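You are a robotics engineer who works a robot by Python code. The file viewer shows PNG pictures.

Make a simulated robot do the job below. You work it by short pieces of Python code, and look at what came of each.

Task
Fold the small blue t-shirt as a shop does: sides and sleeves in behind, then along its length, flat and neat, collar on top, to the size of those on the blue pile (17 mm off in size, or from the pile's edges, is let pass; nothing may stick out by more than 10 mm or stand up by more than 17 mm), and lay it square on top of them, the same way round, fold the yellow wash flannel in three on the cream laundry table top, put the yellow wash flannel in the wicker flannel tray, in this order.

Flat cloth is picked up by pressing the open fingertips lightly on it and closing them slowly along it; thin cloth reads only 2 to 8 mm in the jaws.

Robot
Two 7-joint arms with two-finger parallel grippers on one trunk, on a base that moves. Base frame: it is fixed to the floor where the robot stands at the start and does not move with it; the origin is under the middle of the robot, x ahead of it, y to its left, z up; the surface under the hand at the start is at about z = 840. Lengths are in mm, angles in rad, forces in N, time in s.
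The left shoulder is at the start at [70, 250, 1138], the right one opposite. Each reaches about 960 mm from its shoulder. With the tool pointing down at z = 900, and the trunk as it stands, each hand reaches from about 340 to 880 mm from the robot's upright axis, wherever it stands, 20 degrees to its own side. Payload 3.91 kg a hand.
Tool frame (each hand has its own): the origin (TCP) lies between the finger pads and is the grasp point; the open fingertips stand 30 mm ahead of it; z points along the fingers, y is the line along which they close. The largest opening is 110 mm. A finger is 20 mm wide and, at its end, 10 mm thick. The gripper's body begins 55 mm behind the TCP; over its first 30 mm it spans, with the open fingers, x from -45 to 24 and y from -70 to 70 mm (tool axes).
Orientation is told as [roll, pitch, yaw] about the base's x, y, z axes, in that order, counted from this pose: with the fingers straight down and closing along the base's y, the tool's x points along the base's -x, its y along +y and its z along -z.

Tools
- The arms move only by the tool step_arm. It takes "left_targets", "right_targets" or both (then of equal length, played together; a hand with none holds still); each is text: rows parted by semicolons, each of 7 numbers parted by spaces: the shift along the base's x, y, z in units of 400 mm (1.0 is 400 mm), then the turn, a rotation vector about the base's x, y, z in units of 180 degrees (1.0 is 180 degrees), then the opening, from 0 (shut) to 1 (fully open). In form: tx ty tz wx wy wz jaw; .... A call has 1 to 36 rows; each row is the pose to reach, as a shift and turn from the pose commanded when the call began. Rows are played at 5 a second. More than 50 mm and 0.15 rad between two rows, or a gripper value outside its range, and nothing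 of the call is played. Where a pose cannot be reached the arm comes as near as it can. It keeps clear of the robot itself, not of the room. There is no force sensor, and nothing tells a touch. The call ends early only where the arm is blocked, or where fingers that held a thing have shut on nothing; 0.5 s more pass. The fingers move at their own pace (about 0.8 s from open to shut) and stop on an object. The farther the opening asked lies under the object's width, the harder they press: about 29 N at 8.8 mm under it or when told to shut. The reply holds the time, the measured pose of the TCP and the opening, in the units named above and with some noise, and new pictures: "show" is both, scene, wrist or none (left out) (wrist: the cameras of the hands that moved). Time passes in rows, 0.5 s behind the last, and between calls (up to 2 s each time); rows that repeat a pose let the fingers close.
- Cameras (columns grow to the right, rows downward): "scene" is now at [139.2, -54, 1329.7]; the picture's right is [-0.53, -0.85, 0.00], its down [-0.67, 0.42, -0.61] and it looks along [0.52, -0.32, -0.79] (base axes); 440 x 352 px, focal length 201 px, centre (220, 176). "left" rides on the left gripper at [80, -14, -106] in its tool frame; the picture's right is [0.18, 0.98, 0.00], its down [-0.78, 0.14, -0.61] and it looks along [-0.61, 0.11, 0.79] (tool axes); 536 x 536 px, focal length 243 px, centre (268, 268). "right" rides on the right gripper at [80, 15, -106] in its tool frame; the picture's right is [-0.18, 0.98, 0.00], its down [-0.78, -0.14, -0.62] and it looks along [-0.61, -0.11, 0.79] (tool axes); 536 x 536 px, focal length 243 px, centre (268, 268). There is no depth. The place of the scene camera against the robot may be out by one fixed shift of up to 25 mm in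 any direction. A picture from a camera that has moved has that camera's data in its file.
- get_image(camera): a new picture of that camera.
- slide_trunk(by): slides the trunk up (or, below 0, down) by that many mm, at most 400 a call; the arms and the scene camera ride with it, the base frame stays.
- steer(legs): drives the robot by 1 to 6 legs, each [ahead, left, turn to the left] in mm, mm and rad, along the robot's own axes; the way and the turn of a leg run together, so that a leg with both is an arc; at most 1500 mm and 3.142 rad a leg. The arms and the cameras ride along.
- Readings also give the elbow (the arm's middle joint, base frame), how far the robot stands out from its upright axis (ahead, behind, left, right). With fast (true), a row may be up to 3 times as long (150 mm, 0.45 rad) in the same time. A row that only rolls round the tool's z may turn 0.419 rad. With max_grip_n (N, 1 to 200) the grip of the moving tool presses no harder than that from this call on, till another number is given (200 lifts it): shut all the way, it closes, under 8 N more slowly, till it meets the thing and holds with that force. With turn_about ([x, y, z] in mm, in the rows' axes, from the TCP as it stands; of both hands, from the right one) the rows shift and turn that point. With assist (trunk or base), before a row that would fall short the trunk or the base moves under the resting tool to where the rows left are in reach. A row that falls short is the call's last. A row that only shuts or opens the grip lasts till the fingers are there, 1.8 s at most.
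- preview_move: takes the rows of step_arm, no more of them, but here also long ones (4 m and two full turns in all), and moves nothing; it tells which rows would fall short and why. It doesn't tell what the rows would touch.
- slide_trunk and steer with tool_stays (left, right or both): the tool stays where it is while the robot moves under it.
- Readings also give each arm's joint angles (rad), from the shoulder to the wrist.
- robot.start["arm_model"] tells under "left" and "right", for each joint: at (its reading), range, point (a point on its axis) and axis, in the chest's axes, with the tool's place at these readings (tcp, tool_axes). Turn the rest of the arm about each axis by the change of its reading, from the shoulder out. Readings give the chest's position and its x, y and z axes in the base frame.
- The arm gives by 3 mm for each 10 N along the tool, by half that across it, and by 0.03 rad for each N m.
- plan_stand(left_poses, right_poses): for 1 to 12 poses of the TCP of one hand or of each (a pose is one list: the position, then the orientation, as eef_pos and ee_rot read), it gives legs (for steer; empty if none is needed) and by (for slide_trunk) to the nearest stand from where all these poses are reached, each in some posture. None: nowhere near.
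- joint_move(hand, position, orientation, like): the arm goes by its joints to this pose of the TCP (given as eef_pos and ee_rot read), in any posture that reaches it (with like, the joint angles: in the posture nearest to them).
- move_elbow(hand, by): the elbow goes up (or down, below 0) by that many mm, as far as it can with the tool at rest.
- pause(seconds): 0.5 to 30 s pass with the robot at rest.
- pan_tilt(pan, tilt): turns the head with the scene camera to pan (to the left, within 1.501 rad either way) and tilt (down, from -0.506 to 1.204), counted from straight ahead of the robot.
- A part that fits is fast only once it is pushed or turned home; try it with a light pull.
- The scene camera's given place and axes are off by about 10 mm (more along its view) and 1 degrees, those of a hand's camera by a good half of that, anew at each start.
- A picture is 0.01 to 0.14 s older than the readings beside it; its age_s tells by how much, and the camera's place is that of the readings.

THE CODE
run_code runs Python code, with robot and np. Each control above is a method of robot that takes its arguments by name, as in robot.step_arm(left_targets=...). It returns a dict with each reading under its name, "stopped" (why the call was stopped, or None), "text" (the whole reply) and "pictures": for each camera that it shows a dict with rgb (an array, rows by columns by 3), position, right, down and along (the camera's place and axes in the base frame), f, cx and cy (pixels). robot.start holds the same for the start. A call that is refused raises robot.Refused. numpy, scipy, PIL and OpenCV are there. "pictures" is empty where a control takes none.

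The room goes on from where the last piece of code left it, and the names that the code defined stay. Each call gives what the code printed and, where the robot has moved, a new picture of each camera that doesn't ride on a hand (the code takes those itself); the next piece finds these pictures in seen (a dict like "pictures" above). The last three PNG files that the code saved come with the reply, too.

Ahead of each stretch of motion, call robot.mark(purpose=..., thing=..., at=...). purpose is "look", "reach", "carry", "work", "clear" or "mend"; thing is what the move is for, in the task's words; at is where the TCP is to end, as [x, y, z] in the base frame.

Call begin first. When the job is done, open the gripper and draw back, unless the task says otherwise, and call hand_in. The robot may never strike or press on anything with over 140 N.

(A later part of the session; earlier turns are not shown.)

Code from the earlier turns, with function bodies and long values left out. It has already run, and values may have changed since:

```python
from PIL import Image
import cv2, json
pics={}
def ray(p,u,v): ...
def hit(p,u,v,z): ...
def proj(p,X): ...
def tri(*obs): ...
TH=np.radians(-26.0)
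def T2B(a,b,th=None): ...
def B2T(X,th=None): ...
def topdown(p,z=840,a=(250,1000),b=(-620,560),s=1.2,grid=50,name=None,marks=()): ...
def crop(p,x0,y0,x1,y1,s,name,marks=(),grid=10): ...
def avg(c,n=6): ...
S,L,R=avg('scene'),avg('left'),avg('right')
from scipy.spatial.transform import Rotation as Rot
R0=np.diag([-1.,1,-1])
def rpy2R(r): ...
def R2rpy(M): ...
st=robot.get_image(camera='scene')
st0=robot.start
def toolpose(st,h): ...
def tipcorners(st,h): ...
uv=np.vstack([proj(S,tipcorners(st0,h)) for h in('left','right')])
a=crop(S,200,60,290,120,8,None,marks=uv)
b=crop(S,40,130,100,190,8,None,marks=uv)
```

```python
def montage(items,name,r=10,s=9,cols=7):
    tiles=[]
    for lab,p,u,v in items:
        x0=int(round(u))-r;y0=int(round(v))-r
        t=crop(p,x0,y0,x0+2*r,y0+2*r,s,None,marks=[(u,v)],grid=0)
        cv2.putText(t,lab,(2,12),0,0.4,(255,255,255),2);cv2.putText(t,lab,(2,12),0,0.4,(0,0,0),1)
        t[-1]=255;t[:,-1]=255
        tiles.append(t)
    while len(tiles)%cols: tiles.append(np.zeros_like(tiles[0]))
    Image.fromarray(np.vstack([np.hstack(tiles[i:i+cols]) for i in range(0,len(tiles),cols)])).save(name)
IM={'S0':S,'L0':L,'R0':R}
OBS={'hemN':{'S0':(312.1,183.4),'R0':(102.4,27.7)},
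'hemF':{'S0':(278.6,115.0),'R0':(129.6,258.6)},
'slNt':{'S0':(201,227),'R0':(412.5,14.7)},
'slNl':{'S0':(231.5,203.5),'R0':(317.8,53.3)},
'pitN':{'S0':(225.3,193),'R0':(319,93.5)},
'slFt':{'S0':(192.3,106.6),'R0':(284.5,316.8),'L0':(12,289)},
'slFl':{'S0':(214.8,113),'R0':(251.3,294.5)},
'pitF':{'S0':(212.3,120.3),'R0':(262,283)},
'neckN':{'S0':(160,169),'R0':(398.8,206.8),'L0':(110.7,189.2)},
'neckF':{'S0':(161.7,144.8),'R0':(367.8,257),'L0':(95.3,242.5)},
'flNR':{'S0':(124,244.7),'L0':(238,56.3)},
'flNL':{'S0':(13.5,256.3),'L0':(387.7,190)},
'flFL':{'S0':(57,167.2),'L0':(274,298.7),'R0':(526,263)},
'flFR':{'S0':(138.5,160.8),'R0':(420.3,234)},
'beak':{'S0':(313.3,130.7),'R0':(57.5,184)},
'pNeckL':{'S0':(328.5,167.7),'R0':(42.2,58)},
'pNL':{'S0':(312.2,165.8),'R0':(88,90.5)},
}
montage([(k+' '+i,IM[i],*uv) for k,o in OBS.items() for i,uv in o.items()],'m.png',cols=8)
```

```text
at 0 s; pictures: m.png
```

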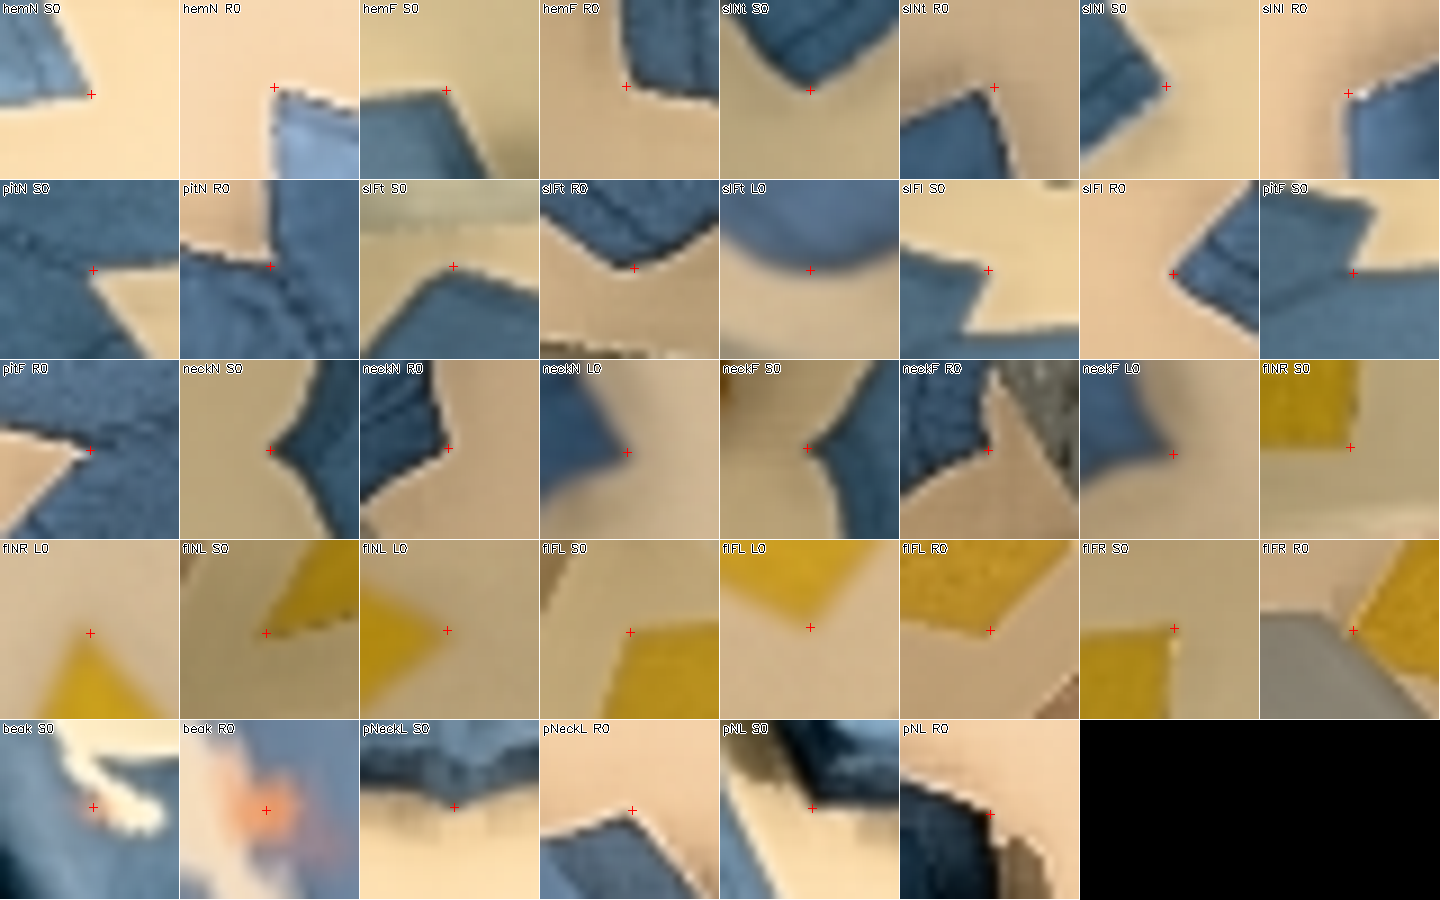

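```python
from scipy.optimize import least_squares
OBS['flFR'].pop('R0');OBS['pitN']['S0']=(224.5,193.2);OBS['slNt']['R0']=(411.8,14.7);OBS['flNR']['L0']=(237.6,55.8);OBS['flNL']['S0']=(12.8,256.6)
CAM={'S0':'scene','L0':'left','R0':'right'}
FLAT={k:2.0 for k in ['hemN','hemF','slNt','slNl','pitN','slFt','slFl','pitF','neckN','neckF','flNR','flNL','flFL','flFR']}
MOUNT={}
for h,p in (('left',L),('right',R)):
    P,M=toolpose(st0,h)
    MOUNT[h]=dict(position=M.T@(p['position']-P),right=M.T@p['right'],down=M.T@p['down'],along=M.T@p['along'],f=243.,cx=268.,cy=268.)
MOUNT['left']['position']=np.array([80.2,-14.4,-105.6]);MOUNT['right']['position']=np.array([80.,14.5,-105.6])
FING={'left':[([-10,-55,30],(173.5,237.3)),([10,-55,30],(172,210.8)),([-10,55,30],(335,261.5)),([10,55,30],(344.3,239.3))],
      'right':[([-10,-55,30],(190,267.3)),([10,-55,30],(178.6,242.3)),([-10,55,30],(363.5,239.3)),([10,55,30],(365.3,210.6))]}
PL,ML=toolpose(st0,'left');PR,MR=toolpose(st0,'right')
SFING=[('S0',PR+MR@[-10,-55,30],(264.8,82.8)),('S0',PR+MR@[10,-55,30],(270.3,86.8)),('S0',PR+MR@[10,65,30],(222.2,103.7)),('S0',PR+MR@[10,55,30],(226,102.3)),('S0',PR+MR@[-10,65,30],(217,99)),
       ('S0',PL+ML@[10,-55,30],(76,166.7)),('S0',PL+ML@[10,-65,30],(81,164.3))]
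def corr(p,c,e=None):
    Mx=np.stack([p['right'],p['down'],p['along']],1)
    U,_,Vt=np.linalg.svd(Mx);Mx=U@Vt
    q=dict(p);q['position']=np.array(p['position'],float)+Mx@c[:3]
    M2=Mx@Rot.from_rotvec(c[3:6]).as_matrix()
    if e is not None:
        q['position']=q['position']+e[:3];M2=Rot.from_rotvec(e[3:6]).as_matrix()@M2
    q['right'],q['down'],q['along']=M2.T
    return q
CAL={c:np.zeros(6) for c in ['scene','left','right']}
EXTRA=[]
def BA(verbose=True,z0prior=(840,5)):
    global CAL,PTS,Z0,ERR
    names=list(OBS);ims=list(IM)
    x0=[np.zeros(18),[840.],np.zeros(6*len(ims))]
    for k in names:
        o=OBS[k]
        if k in FLAT: i=list(o)[0];x0.append(hit(IM[i],*o[i],842))
        else: x0.append(tri(*[(IM[i],*uv) for i,uv in o.items()])[0])
    x0=np.concatenate(x0)
    def unpack(x):
        cal={c:x[6*j:6*j+6]*[1,1,1,.001,.001,.001] for j,c in enumerate(['scene','left','right'])}
        e={i:x[19+6*j:25+6*j]*[1,1,1,.001,.001,.001] for j,i in enumerate(ims)}
        P=x[19+6*len(ims):].reshape(-1,3)
        return cal,x[18],e,P
    def res(x,det=False):
        cal,z0,e,P=unpack(x);r=[];D={}
        r+=list(cal['scene']/[14,14,18,.015,.015,.015])
        for h in('left','right'):
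            r+=list(cal[h]/[5,5,8,.009,.009,.009])
            q=corr(MOUNT[h],cal[h])
            for X,uv in FING[h]: d=proj(q,X)-uv;r+=list(d/0.7);D[h+str(X)]=d
        r.append((z0-z0prior[0])/z0prior[1])
        Q={i:corr(IM[i],cal[CAM[i]],e[i]) for i in ims}
        for i in ims: r+=list(e[i]/([1.5,1.5,1,.002,.002,.002] if CAM[i]=='scene' else [2,2,2,.004,.004,.004]))
        for i,X,uv in SFING: d=proj(Q[i],X)-uv;r+=list(d/2.2);D[i+str(uv)]=d
        for k,X in zip(names,P):
            for i,uv in OBS[k].items(): d=proj(Q[i],X)-uv;r+=list(d/0.7);D[k+i]=d
            if k in FLAT: r.append((X[2]-z0-FLAT[k])/1.0)
        for f in EXTRA: r+=list(f(Q,z0))
        return D if det else np.array(r)
    s=least_squares(res,x0,loss='soft_l1',f_scale=2)
    CAL,Z0,ERR,P=unpack(s.x);PTS=dict(zip(names,P))
    if verbose:
        C=np.linalg.inv(s.jac.T@s.jac)
        print('cost',s.cost,'z0',Z0,'+-',np.sqrt(C[18,18]))
        for c in CAL: print(c,CAL[c][:3].round(1),np.degrees(CAL[c][3:]).round(2))
        for i in ERR: print(i,ERR[i][:3].round(1),np.degrees(ERR[i][3:]).round(2))
        for k in PTS: print(k,B2T(PTS[k]).round(1),PTS[k][2].round(1))
        print({k:v.round(1).tolist() for k,v in res(s.x,True).items() if np.abs(v).max()>1.2})
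BA()
def cim(i): return corr(IM[i],CAL[CAM[i]],ERR[i])
```

```text
cost 16.264615196838143 z0 840.5566063270957 +- 2.909832594229
scene [13.  -8.2  5.8] [-0.59  0.25 -0.24]
left [ 6.  -1.6 -2.2] [-0.7  -0.15 -0.24]
right [-2.6 -2.4 10.2] [0.29 0.14 0.26]
S0 [ 0.  -0.2  0. ] [0.   0.01 0.  ]
L0 [1.4 0.  1.5] [-0.05 -0.19  0.  ]
R0 [-0.8 -0.2 -0.3] [-0.04  0.08  0.13]
hemN [ 468.1 -312.3] 842.6
hemF [ 799.9 -305.6] 842.6
slNt [365.8  22.2] 842.6
slNl [424.  -66.8] 842.6
pitN [460.  -50.4] 842.6
slFt [885.7  36.8] 842.5
slFl [834.3 -55.4] 842.6
pitF [794.8 -41.3] 842.5
neckN [568.9 139.5] 842.8
neckF [677.1 142.2] 842.6
flNR [340.1 209.4] 842.4
flNL [337. 458.] 842.6
flFL [608.5 459.7] 842.3
flFR [609.4 210.8] 842.6
beak [ 656.2 -377.3] 879.6
pNeckL [ 513.7 -378.1] 853.1
pNL [ 535.1 -338.6] 841.6
{'right[-10, 55, 30]': [-0.2, 1.4], 'S0(217, 99)': [-0.1, -1.3]}
at 0 s; pictures: none, as the robot has not moved
```

```python
TH=np.radians(-27.0)
for k in PTS: print(k,B2T(PTS[k]).round(1),PTS[k][2].round(1))
topdown(cim('S0'),z=842,name='top_scene.png')
a=topdown(cim('S0'),z=875,a=(470,800),b=(-560,-290),s=2.5,grid=20)
b=topdown(cim('R0'),z=875,a=(470,800),b=(-560,-290),s=2.5,grid=20)
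Image.fromarray(np.hstack([a,b])).save('pile.png')
# things under the table
for z in (0,150,300): print(z,[B2T(hit(cim('S0'),u/3,v/3,z)).round(0) for u,v in [(655,740),(700,757),(900,728),(940,705),(398,890),(650,878),(480,1010)]])
AM=robot.start['arm_model']
def fk(h,q,full=False):
    m=AM[h];T=np.eye(4);Js=[]
    for i in range(7):
        ax=np.array(m['axis'][i]);ax=ax/np.linalg.norm(ax);pt=np.array(m['point'][i])
        Js.append((T[:3,:3]@ax,T[:3,:3]@pt+T[:3,3]))
        Rm=Rot.from_rotvec(ax*(q[i]-m['at'][i])).as_matrix();A=np.eye(4);A[:3,:3]=Rm;A[:3,3]=pt-Rm@pt
        T=T@A
    P=T[:3,:3]@np.array(m['tcp'])+T[:3,3];M=T[:3,:3]@np.array(m['tool_axes']).T
    return (P,M,Js) if full else (P,M)
for h in AM: print(fk(h,AM[h]['at']))
import inspect
print([m for m in dir(robot) if not m.startswith('_')])
```

```text
hemN [ 473.5 -304.1] 842.6
hemF [ 805.1 -291.6] 842.6
slNt [365.3  28.5] 842.6
slNl [425.1 -59.4] 842.6
pitN [460.8 -42.4] 842.6
slFt [884.9  52.3] 842.5
slFl [835.2 -40.8] 842.6
pitF [795.4 -27.4] 842.5
neckN [566.4 149.4] 842.8
neckF [674.5 154. ] 842.6
flNR [336.4 215.3] 842.4
flNL [329.  463.8] 842.6
flFL [600.3 470.2] 842.3
flFR [605.7 221.4] 842.6
beak [ 662.7 -365.8] 879.6
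pNeckL [ 520.3 -369.1] 853.1
pNL [ 540.9 -329.2] 841.6
0 [array([579., -34.]), array([ 535., -128.]), array([ 560., -578.]), array([ 603., -686.]), array([339., 475.]), array([318.,  -3.]), array([146., 303.])]
150 [array([532., -30.]), array([ 492., -113.]), array([ 514., -512.]), array([ 553., -608.]), array([319., 421.]), array([300.,  -3.]), array([147., 269.])]
300 [array([484., -26.]), array([450., -99.]), array([ 469., -447.]), array([ 503., -531.]), array([298., 368.]), array([282.,  -2.]), array([148., 235.])]
(array([481.6,  84.9, -60.3]), array([[-1.0e+00,  3.7e-03,  1.4e-03],
       [ 3.7e-03,  1.0e+00, -9.0e-04],
       [-1.4e-03, -9.0e-04, -1.0e+00]]))
(array([ 433.2, -322.4,    1.6]), array([[-0.9999,  0.009 ,  0.0097],
       [ 0.009 ,  1.    ,  0.0014],
       [-0.0097,  0.0015, -1.    ]]))
['Refused', 'start']
at 0 s; pictures: top_scene.png, pile.png
```

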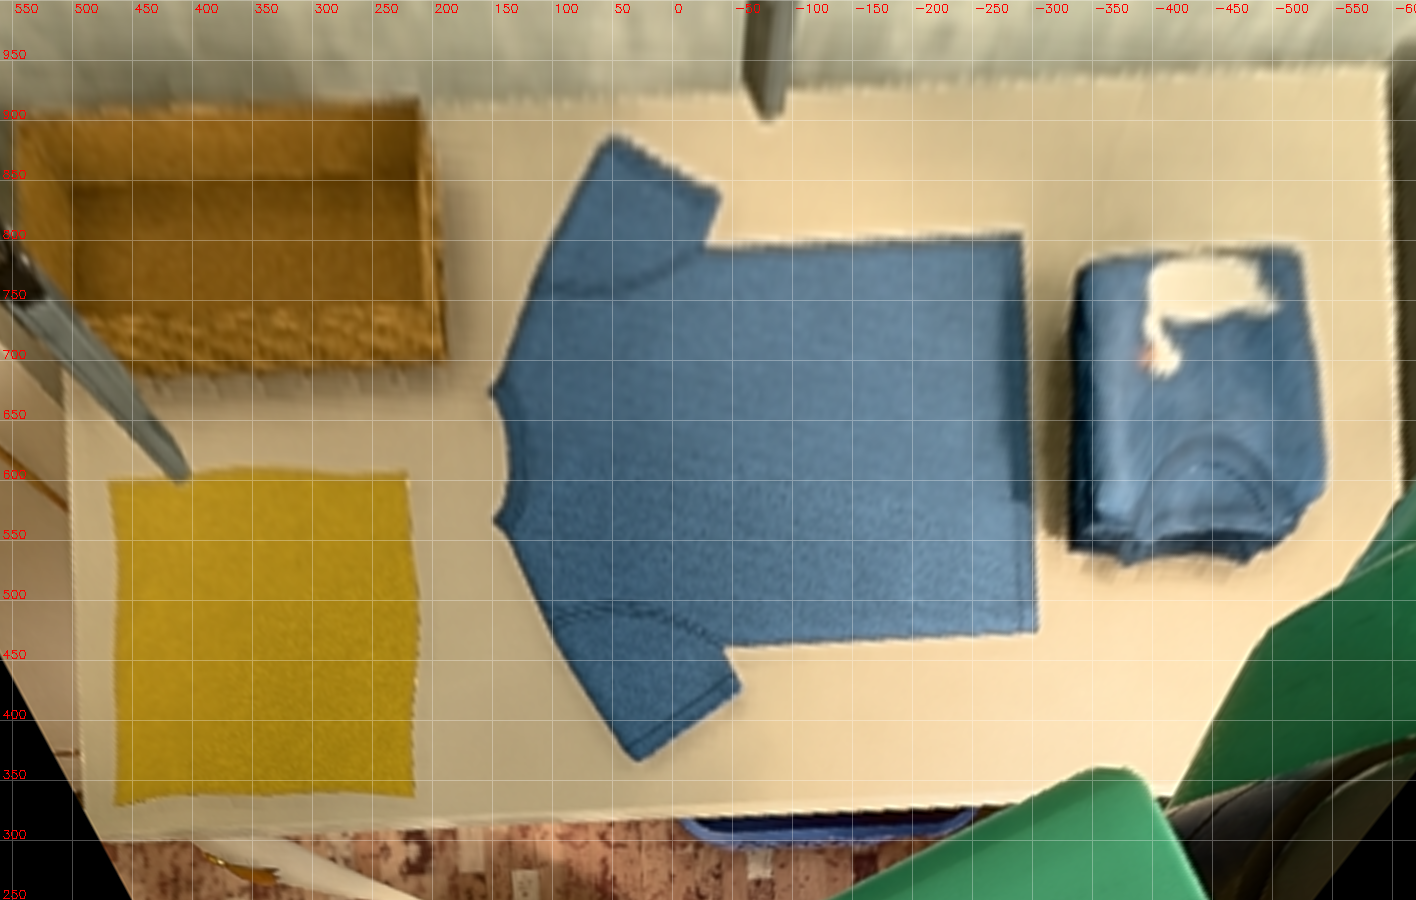

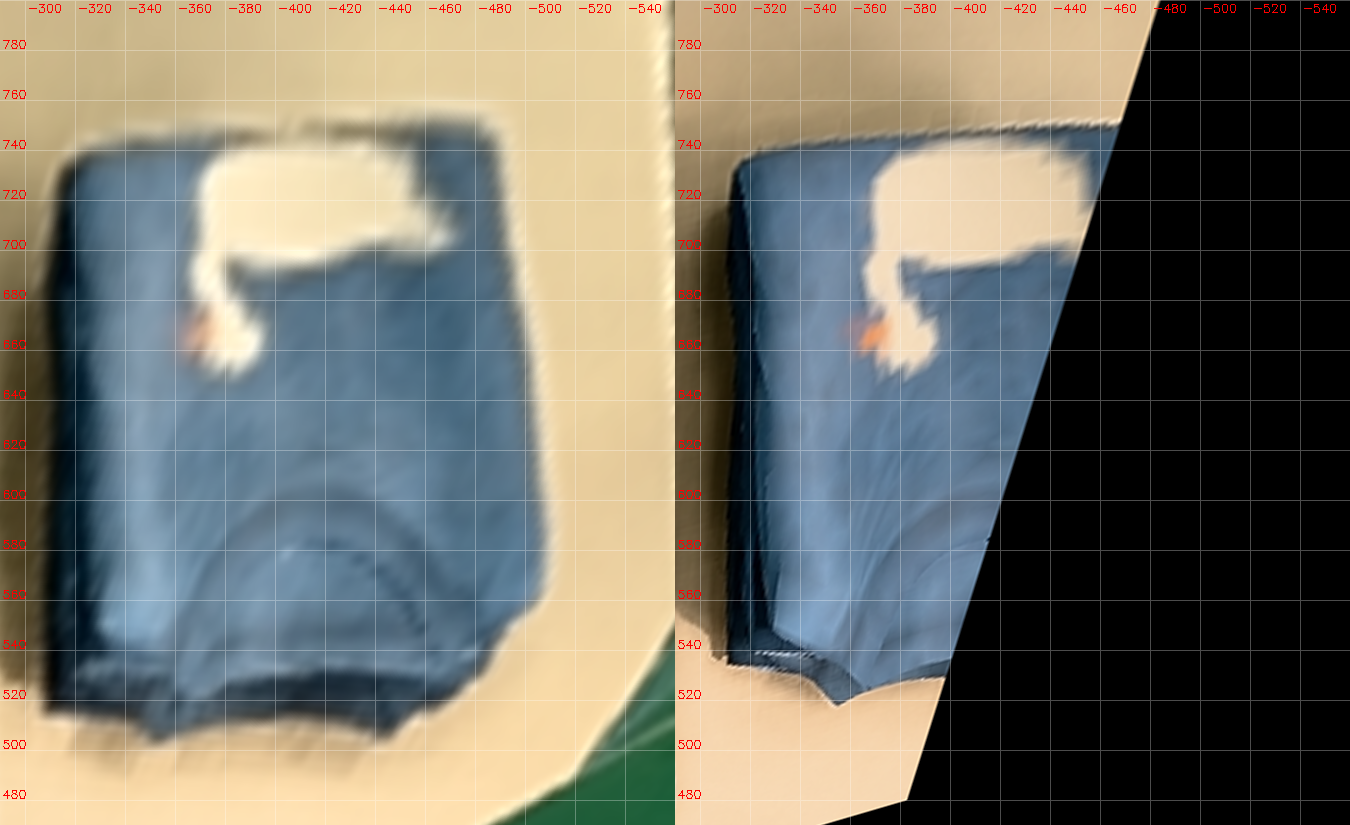

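```python
TH=np.radians(-24.7)
for k in PTS: print(k,B2T(PTS[k]).round(1),PTS[k][2].round(1))
def ik(h,P,M,q0,iters=150):
    rng=np.array(AM[h]['range']);q=np.array(q0,float);mid=rng.mean(1);half=(rng[:,1]-rng[:,0])/2
    for it in range(iters):
        p,m,Js=fk(h,q,True)
        e=np.r_[(P-p)/300,Rot.from_matrix(M@m.T).as_rotvec()]
        J=np.array([np.r_[np.cross(a,p-c)/300,a] for a,c in Js]).T
        Jp=J.T@np.linalg.inv(J@J.T+1e-3*np.eye(6))
        u=(q-mid)/half
        dq=Jp@e+(np.eye(7)-np.linalg.pinv(J)@J)@(-0.15*u**5)*(it<iters-15)
        dq*=min(1,0.25/np.abs(dq).max())
        q=np.clip(q+dq,rng[:,0],rng[:,1])
    p,m,Js=fk(h,q,True)
    return q,np.linalg.norm(P-p),np.linalg.norm(Rot.from_matrix(M@m.T).as_rotvec()),Js[3][1]
def Rz(d): return Rot.from_euler('z',d,degrees=True).as_matrix()
def Ry(d): return Rot.from_euler('y',d,degrees=True).as_matrix()
def Rx(d): return Rot.from_euler('x',d,degrees=True).as_matrix()
def test(h,a,b,z,Mt,stand,cz=1138,q0=None):
    a0,b0,hd=stand
    Q=Rz(-hd)
    P=Q@np.array([a-a0,b-b0,0])+[-4,0,z-cz]
    q,e,er,el=ik(h,P,Q@Mt@R0,AM[h]['at'] if q0 is None else q0,80)
    return f"{h[0]} {a,b,z} e={e:.0f},{er:.2f} q={q.round(2)} elb={(el+[0,0,cz]).round(0)}"
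np.set_printoptions(suppress=True,linewidth=200)
for stand in [(40,-120,0),(70,-120,0)]:
  print(stand)
  for yaw in (-90,0,90):
    print(' yaw',yaw)
    for a,b in [(390,15),(690,15),(860,15)]: print('  ',test('left',a,b,870,Rz(yaw),stand))
    for a,b in [(470,-300),(620,-300),(780,-300)]: print('  ',test('right',a,b,870,Rz(-yaw),stand))
```

```text
hemN [ 460.9 -322.8] 842.6
hemF [ 792.7 -323.7] 842.6
slNt [366.2  13.8] 842.6
slNl [422.3 -76.4] 842.6
pitN [458.8 -60.8] 842.6
slFt [886.3  16.7] 842.5
slFl [832.9 -74.3] 842.6
pitF [793.6 -59.3] 842.5
neckN [572.  126.6] 842.8
neckF [680.1 126.8] 842.6
flNR [344.8 201.6] 842.4
flNL [347.3 450.2] 842.6
flFL [618.7 445.7] 842.3
flFR [614.1 197. ] 842.6
beak [ 647.5 -392.1] 879.6
pNeckL [ 505.  -389.7] 853.1
pNL [ 527.2 -350.6] 841.6
(40, -120, 0)
 yaw -90
   l (390, 15, 870) e=0,0.00 q=[ 1.66  0.68 -1.95  2.41 -1.76  1.3  -2.97] elb=[ 387.  489. 1161.]
   l (690, 15, 870) e=0,0.73 q=[ 1.55  0.5  -1.74  1.48 -1.57  1.39 -3.  ] elb=[ 426.  426. 1127.]
   l (860, 15, 870) e=1,1.34 q=[ 1.47  0.05 -1.59  0.42 -1.59  1.47 -3.  ] elb=[ 464.  250. 1098.]
   r (470, -300, 870) e=0,0.28 q=[ 1.83  0.77 -2.12  2.23 -1.65  1.17 -3.  ] elb=[ 359. -514. 1206.]
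   r (620, -300, 870) e=0,0.63 q=[ 1.61  0.69 -1.83  1.76 -1.59  1.34 -3.  ] elb=[ 388. -487. 1146.]
   r (780, -300, 870) e=0,1.03 q=[ 1.5   0.42 -1.66  1.1  -1.57  1.43 -3.  ] elb=[ 438. -395. 1111.]
 yaw 0
   l (390, 15, 870) e=0,0.00 q=[ 1.49  0.72 -1.77  2.41 -1.8   1.45 -1.43] elb=[ 378.  501. 1110.]
   l (690, 15, 870) e=0,0.00 q=[ 1.52  0.5  -1.71  1.48 -1.59  1.41 -2.16] elb=[ 425.  427. 1120.]
   l (860, 15, 870) e=0,0.00 q=[ 1.47  0.04 -1.59  0.39 -1.59  1.47 -2.78] elb=[ 464.  245. 1097.]
   r (470, -300, 870) e=0,0.00 q=[ 1.48  0.85 -1.71  2.23 -1.75  1.44 -1.75] elb=[ 342. -537. 1111.]
   r (620, -300, 870) e=0,0.00 q=[ 1.52  0.7  -1.71  1.76 -1.64  1.41 -2.07] elb=[ 384. -491. 1120.]
   r (780, -300, 870) e=0,0.00 q=[ 1.5   0.42 -1.67  1.1  -1.56  1.43 -2.46] elb=[ 438. -394. 1112.]
 yaw 90
   l (390, 15, 870) e=0,0.00 q=[ 1.48  0.72 -1.77  2.41 -1.8   1.45  0.14] elb=[ 377.  501. 1108.]
   l (690, 15, 870) e=0,0.00 q=[ 1.52  0.5  -1.7   1.48 -1.6   1.42 -0.59] elb=[ 425.  427. 1117.]
   l (860, 15, 870) e=0,0.00 q=[ 1.46  0.04 -1.57  0.39 -1.61  1.47 -1.21] elb=[ 464.  245. 1096.]
   r (470, -300, 870) e=0,0.00 q=[ 1.47  0.85 -1.7   2.23 -1.75  1.45 -0.18] elb=[ 342. -538. 1108.]
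   r (620, -300, 870) e=0,0.00 q=[ 1.51  0.7  -1.69  1.76 -1.65  1.42 -0.5 ] elb=[ 384. -492. 1117.]
   r (780, -300, 870) e=0,0.00 q=[ 1.5   0.42 -1.67  1.1  -1.57  1.43 -0.89] elb=[ 438. -394. 1111.]
(70, -120, 0)
 yaw -90
   l (390, 15, 870) e=0,0.00 q=[ 1.66  0.67 -1.97  2.49 -1.8   1.31 -2.87] elb=[ 391.  484. 1160.]
   l (690, 15, 870) e=0,0.66 q=[ 1.57  0.54 -1.77  1.59 -1.58  1.37 -3.  ] elb=[ 419.  440. 1134.]
   l (860, 15, 870) e=0,1.17 q=[ 1.48  0.19 -1.63  0.74 -1.57  1.46 -3.  ] elb=[ 461.  309. 1102.]
   r (470, -300, 870) e=0,0.20 q=[ 1.86  0.77 -2.16  2.32 -1.68  1.15 -3.  ] elb=[ 356. -515. 1214.]
   r (620, -300, 870) e=0,0.57 q=[ 1.64  0.72 -1.87  1.87 -1.59  1.31 -3.  ] elb=[ 380. -497. 1156.]
   r (780, -300, 870) e=0,0.95 q=[ 1.51  0.49 -1.69  1.25 -1.57  1.42 -3.  ] elb=[ 428. -419. 1116.]
 yaw 0
   l (390, 15, 870) e=0,0.00 q=[ 1.48  0.71 -1.79  2.49 -1.83  1.46 -1.34] elb=[ 381.  497. 1108.]
   l (690, 15, 870) e=0,0.00 q=[ 1.53  0.55 -1.71  1.59 -1.61  1.41 -2.09] elb=[ 418.  442. 1121.]
   l (860, 15, 870) e=0,0.00 q=[ 1.48  0.19 -1.64  0.73 -1.56  1.45 -2.6 ] elb=[ 461.  307. 1103.]
   r (470, -300, 870) e=0,0.00 q=[ 1.46  0.87 -1.72  2.32 -1.77  1.45 -1.68] elb=[ 337. -543. 1108.]
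   r (620, -300, 870) e=0,0.00 q=[ 1.51  0.74 -1.71  1.87 -1.66  1.42 -2.  ] elb=[ 375. -503. 1119.]
   r (780, -300, 870) e=0,0.00 q=[ 1.51  0.49 -1.68  1.25 -1.57  1.42 -2.38] elb=[ 428. -418. 1116.]
 yaw 90
   l (390, 15, 870) e=0,0.00 q=[ 1.48  0.71 -1.79  2.49 -1.83  1.46  0.23] elb=[ 380.  497. 1105.]
   l (690, 15, 870) e=0,0.00 q=[ 1.52  0.55 -1.7   1.59 -1.62  1.42 -0.52] elb=[ 417.  442. 1118.]
   l (860, 15, 870) e=0,0.00 q=[ 1.48  0.19 -1.63  0.73 -1.58  1.46 -1.03] elb=[ 461.  307. 1102.]
   r (470, -300, 870) e=0,0.00 q=[ 1.45  0.87 -1.7   2.32 -1.78  1.46 -0.11] elb=[ 336. -543. 1105.]
   r (620, -300, 870) e=0,0.00 q=[ 1.5   0.74 -1.69  1.87 -1.67  1.42 -0.43] elb=[ 374. -503. 1116.]
   r (780, -300, 870) e=0,0.00 q=[ 1.5   0.49 -1.68  1.25 -1.58  1.42 -0.81] elb=[ 428. -419. 1114.]
at 0 s; pictures: none, as the robot has not moved
```

```python
tgt=T2B(50,-115)-np.array([1.8,0.3])
v=Rot.from_euler('z',-TH/2).as_matrix()[:2,:2]@tgt/(np.sin(TH/2)/(TH/2))
print(tgt,v)
robot.mark(purpose='reach',thing='small blue t-shirt',at=[*T2B(402,-5),870])
r=robot.steer(legs=[[float(v[0]),float(v[1]),float(TH)]])
print(r['text'])
robot.mark(purpose='look',thing='small blue t-shirt',at=list(r['left_eef_pos']))
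r=robot.pan_tilt(pan=-0.05,tilt=0.91)
ST=r
print(r['text'])
S1,L1,R1=avg('scene'),avg('left'),avg('right')
def big(p,name,s=2):
    im=Image.fromarray(p['rgb']);im.resize((int(im.width*s),int(im.height*s)),Image.BICUBIC).save(name)
big(S1,'scene.png',3);big(L1,'left.png');big(R1,'right.png')
```

```text
[  -4.42930461 -125.67179411] [  22.72782977 -124.67418786]
t: 2.0
left_eef_pos: [476.9, -247.5, 1073.8]
left_ee_rot: [0.003, 0.007, -0.421]
left_finger_gap: 110.0
left_joint angles: [1.504, 0.487, -1.138, 1.95, -1.471, 1.967, -1.674]
left_elbow: [561.0, 86.1, 1122.0]
right_eef_pos: [267.9, -600.9, 1134.6]
right_ee_rot: [0.005, -0.002, -0.426]
right_finger_gap: 110.0
right_joint angles: [1.648, 1.126, -1.094, 2.1, -1.246, 2.012, -2.075]
right_elbow: [-13.0, -780.0, 1162.0]
trunk travel left (down, up): [-573.0, 367.0]
robot x, y, heading: [0.1, -123.6, -0.417]
stands out: [540.0, 290.0, 500.0, 680.0]
chest position: [-1.1, -128.0, 1137.8]
chest axes: [[0.9146, -0.4044, -0.0036], [0.4044, 0.9146, 0.0018], [0.0026, -0.0031, 1.0]]
head pan, tilt: [-0.559, 0.911]
t: 3.4
left_eef_pos: [477.6, -245.8, 1073.8]
left_ee_rot: [0.002, 0.007, -0.419]
left_finger_gap: 110.0
left_joint angles: [1.503, 0.487, -1.138, 1.95, -1.471, 1.967, -1.676]
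left_elbow: [561.0, 86.1, 1122.0]
right_eef_pos: [268.9, -599.4, 1135.0]
right_ee_rot: [0.003, -0.002, -0.424]
right_finger_gap: 110.0
right_joint angles: [1.648, 1.124, -1.094, 2.1, -1.246, 2.012, -2.075]
right_elbow: [-12.0, -780.1, 1162.1]
trunk travel left (down, up): [-573.0, 367.0]
robot x, y, heading: [0.2, -123.5, -0.415]
stands out: [540.0, 290.0, 500.0, 680.0]
chest position: [-0.4, -127.2, 1137.7]
chest axes: [[0.9148, -0.4038, -0.0036], [0.4038, 0.9148, 0.0009], [0.003, -0.0023, 1.0]]
head pan, tilt: [-0.052, 0.911]
at 3 s; pictures: scene, scene.png, left.png, right.png
```

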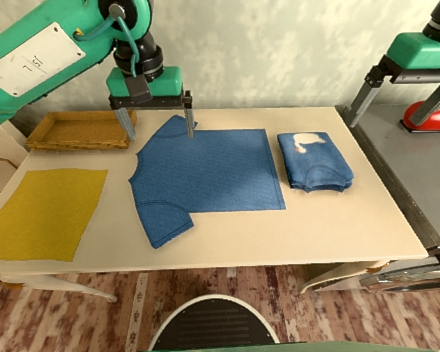

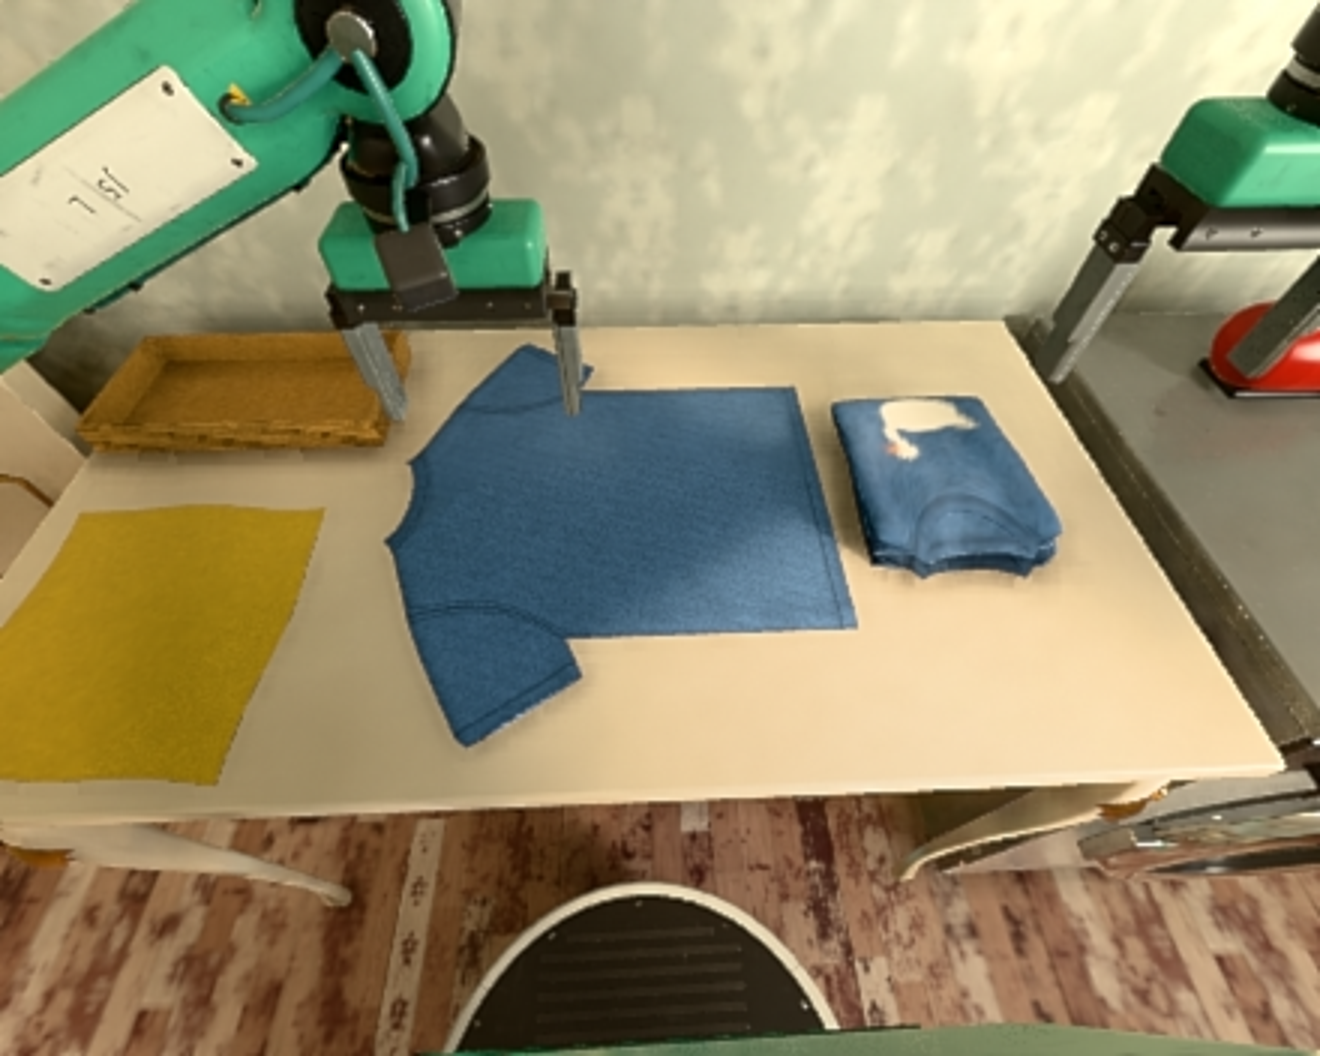

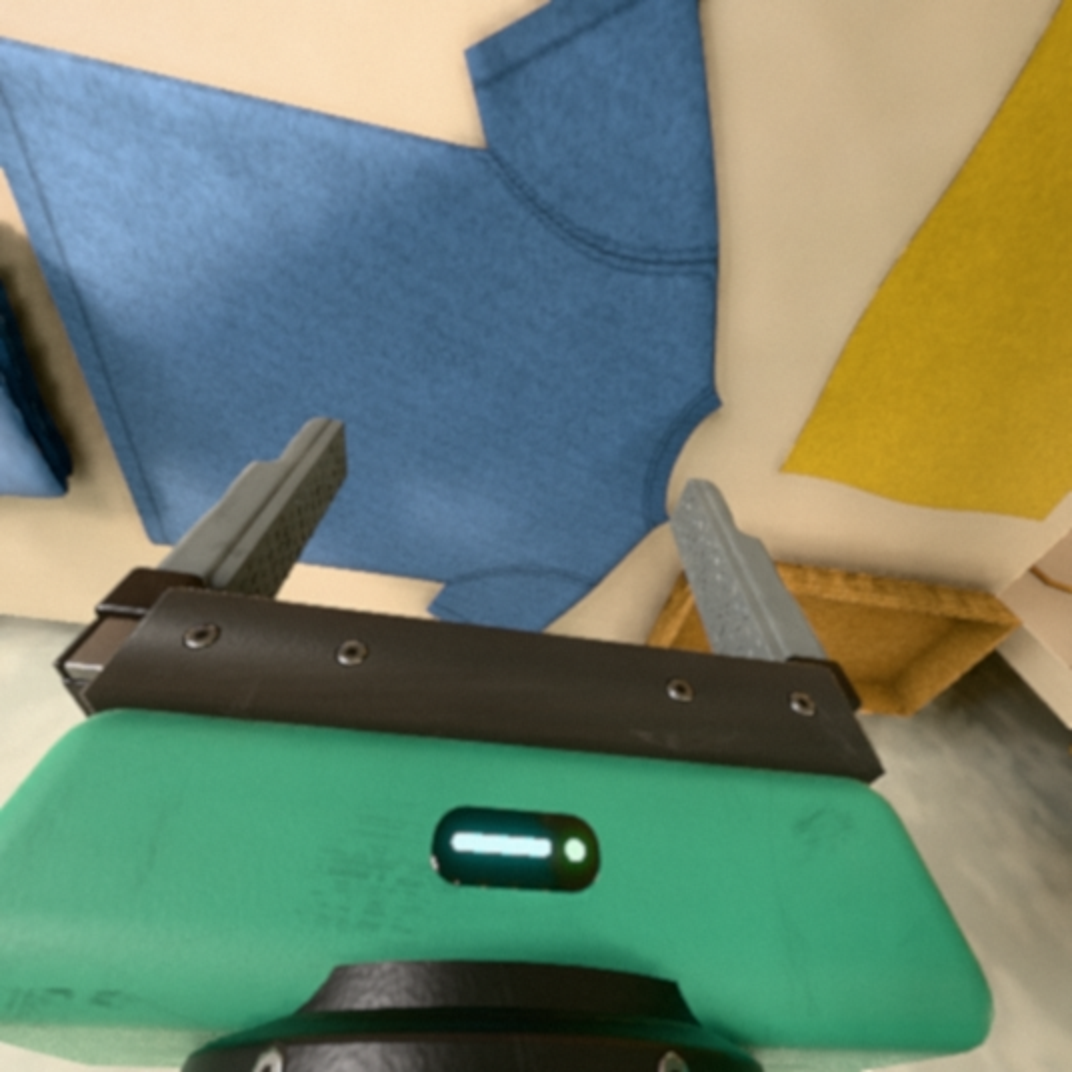

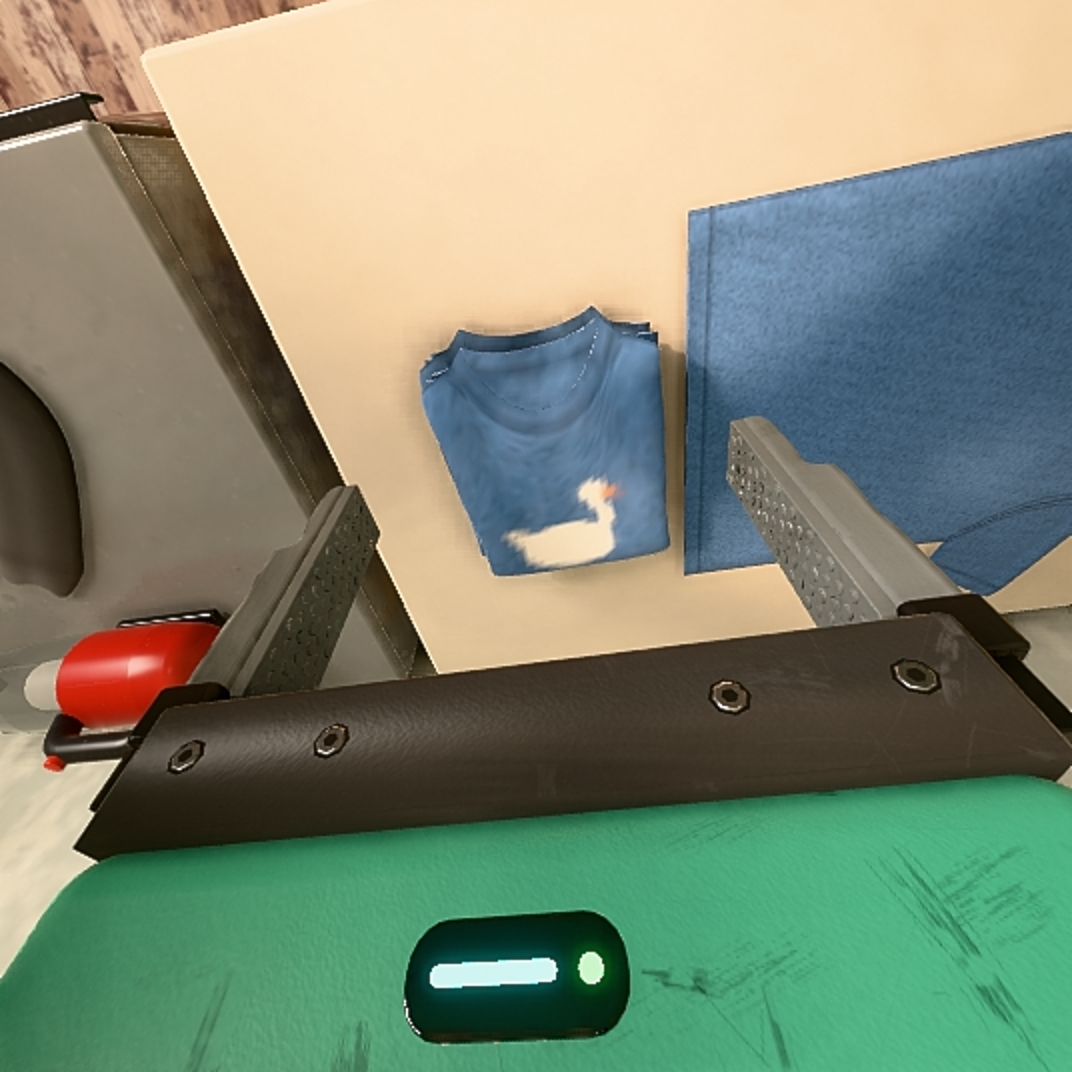

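```python
IM.update(S1=S1,L1=L1,R1=R1);CAM.update(S1='scene',L1='left',R1='right')
new={'S1':{'hemN':(285.8,209.2),'hemF':(264.9,128.8),'slNt':(155.7,249),'slNl':(194,225.3),'pitN':(188.5,212.6),'slFt':(176.5,114.7),'slFl':(198,122.7),'neckN':(128.3,180.6),'neckF':(136,154.5),'flNR':(72.2,262),'flFR':(108.3,169.5),'flFL':(26.5,171.2),'beak':(296.5,149.7),'pNeckL':(307.5,193),'pNL':(290.7,188.5),'pNeckR':(342.5,192.7),'tabNR':(428.5,255.3),'tail':(326.5,141.7)},
'L1':{'slNl':(232.3,25),'pitN':(243.5,74.3),'hemF':(75.3,271.3),'slFl':(213.5,305),'pitF':(222.5,292),'neckN':(361,202.5),'flFR':(390.3,235),'flFL':(522,259.7)},
'R1':{'hemN':(344.3,105.3),'hemF':(342.3,287.7),'slFt':(495,298),'pitF':(471,271),'beak':(305.3,245.5),'pNeckL':(296,152.5),'pNL':(325.3,161.3),'pNeckR':(229,164.5),'tabNR':(70.5,27),'tail':(251,267)}}
for i,o in new.items():
    for k,uv in o.items(): OBS.setdefault(k,{})[i]=uv
montage([(k+' '+i,IM[i],*uv) for i,o in new.items() for k,uv in o.items()],'m.png',cols=8)
crop(R1,195,140,355,300,7,'c1.png')
```

```text
at 3 s; pictures: m.png, c1.png
```

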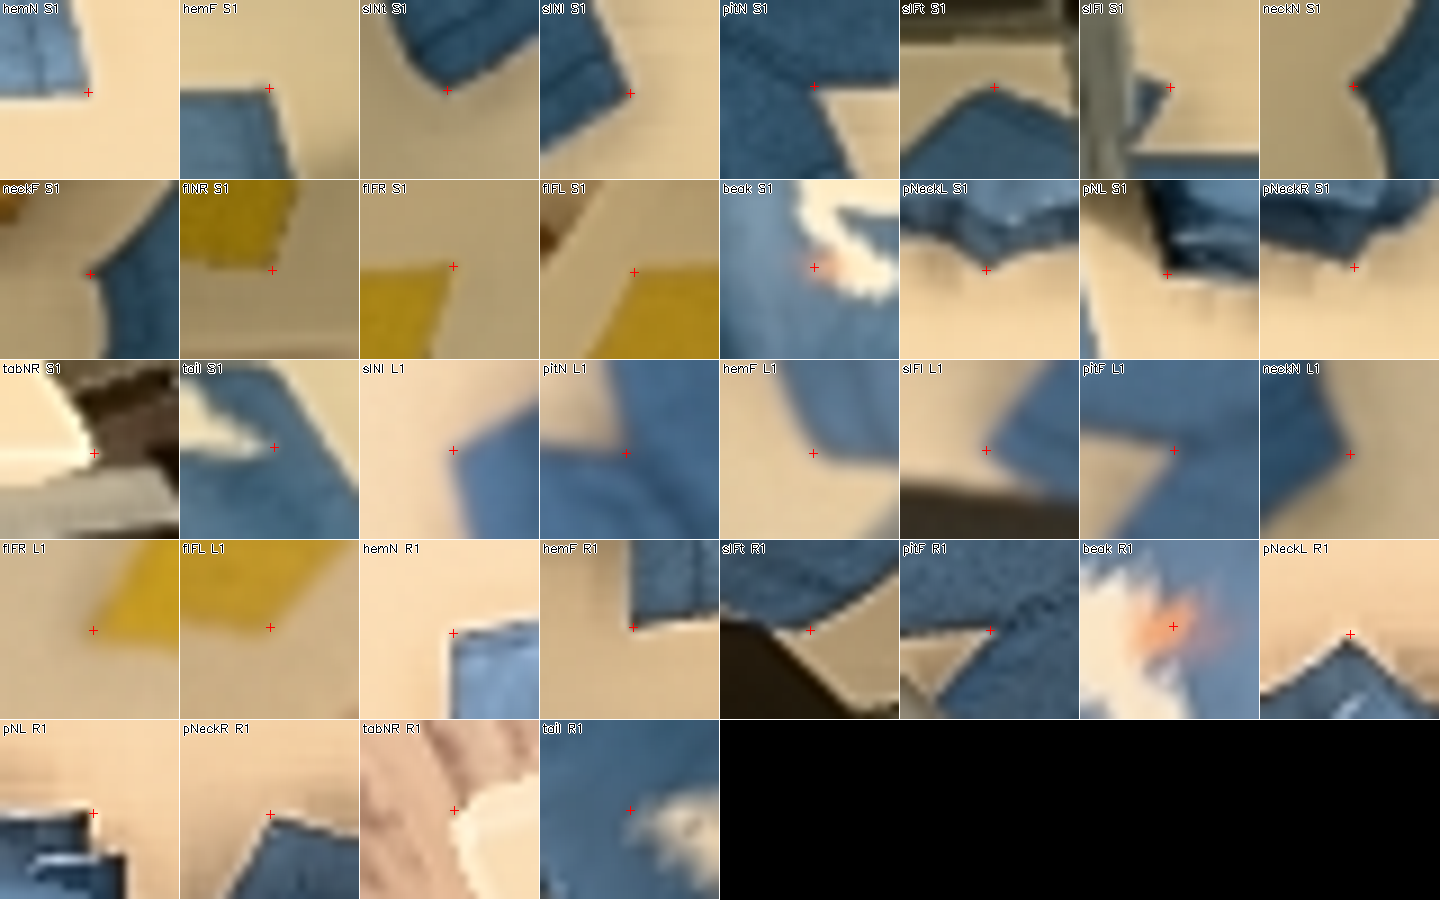

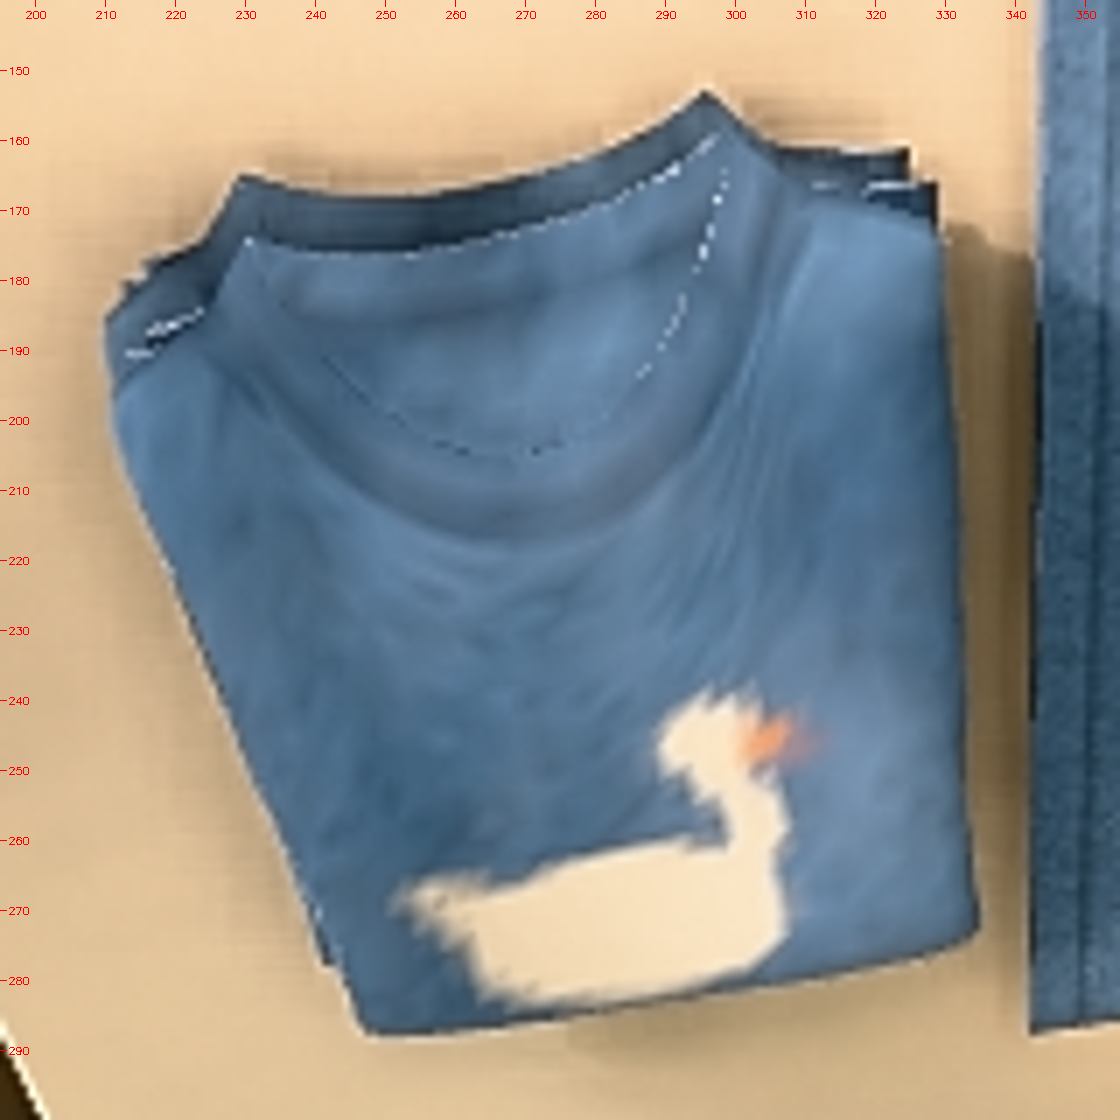

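```python
OBS['tabNR']['R1']=(70.5,28.5);OBS['tail']['R1']=(251,269)
OBS['slFt'].pop('R1')
BA()
a=topdown(cim('S1'),z=872,a=(480,780),b=(-570,-310),s=2.7,grid=20)
b=topdown(cim('R1'),z=872,a=(480,780),b=(-570,-310),s=2.7,grid=20)
Image.fromarray(np.hstack([a,b])).save('pile.png')
topdown(cim('S1'),z=842,name='top_scene.png')
for n,o in {'top neck L':[(cim('R1'),298.5,158.7),(cim('R0'),32,61)],'top sh L':[(cim('R1'),328.5,175),(cim('R0'),73,99)],'far L':[(cim('R1'),334.5,273),(cim('R0'),103,233),(cim('S1'),277.5,135)],'far R':[(cim('R1'),247,287.5),(cim('S1'),326,132.3),(cim('S0'),336.5,114.8)],'near R':[(cim('R1'),211,198),(cim('S1'),353.7,177.5),(cim('S0'),367.8,151.3)]}.items():
    X,e=tri(*o);print(n,B2T(X).round(1),X[2].round(1),e)
```

```text
cost 24.117044576617168 z0 840.964299878356 +- 2.0561759439050933
scene [13.7 -8.3  5.9] [-0.62  0.15 -0.22]
left [ 6.  -2.  -2.3] [-0.86 -0.18 -0.21]
right [-2.9 -2.  10.2] [0.44 0.26 0.22]
S0 [ 0.1 -0.3 -0.1] [-0.01  0.01  0.01]
L0 [0.8 0.  1.6] [-0.04 -0.12  0.06]
R0 [-0.4 -0.2 -0.5] [-0.03  0.01  0.1 ]
S1 [-0.1  0.1  0.1] [ 0.01  0.   -0.01]
L1 [ 0.9 -0.2  0.4] [-0.03 -0.1  -0.09]
R1 [-0.7  0.1 -0.2] [0.04 0.11 0.07]
hemN [ 461.  -321.8] 843.0
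hemF [ 791.2 -321.5] 843.4
slNt [366.2  13.9] 843.1
slNl [422.6 -76. ] 843.1
pitN [458.7 -60.3] 843.1
slFt [885.8  16.8] 842.8
slFl [832.6 -73.4] 843.1
pitF [793.8 -58.8] 842.5
neckN [571.5 126.8] 843.3
neckF [679.3 127. ] 843.0
flNR [344.4 201.4] 842.5
flNL [346.8 450.1] 843.1
flFL [617.6 446.1] 842.9
flFR [614.6 197.2] 842.9
beak [ 649.4 -393. ] 876.7
pNeckL [ 506.  -391.6] 849.3
pNL [ 527.3 -349.2] 842.8
pNeckR [ 505.3 -492.1] 847.8
tabNR [ 331.7 -634.3] 837.0
tail [ 680.  -495.2] 879.5
{'right[-10, 55, 30]': [-0.2, 1.4], 'S0(217, 99)': [-0.1, -1.4]}
top neck L [ 509.8 -390.6] 868.1 [0.4, 0.4]
top sh L [ 536.6 -350.8] 874.1 [1.3, 1.3]
far L [ 720.2 -344.2] 875.7 [0.3, 0.6, 0.8]
far R [ 725.8 -512.7] 876.7 [0.4, 1.6, 1.2]
near R [ 540.9 -527.9] 871.5 [1.3, 0.9, 1.0]
at 3 s; pictures: pile.png, top_scene.png
```

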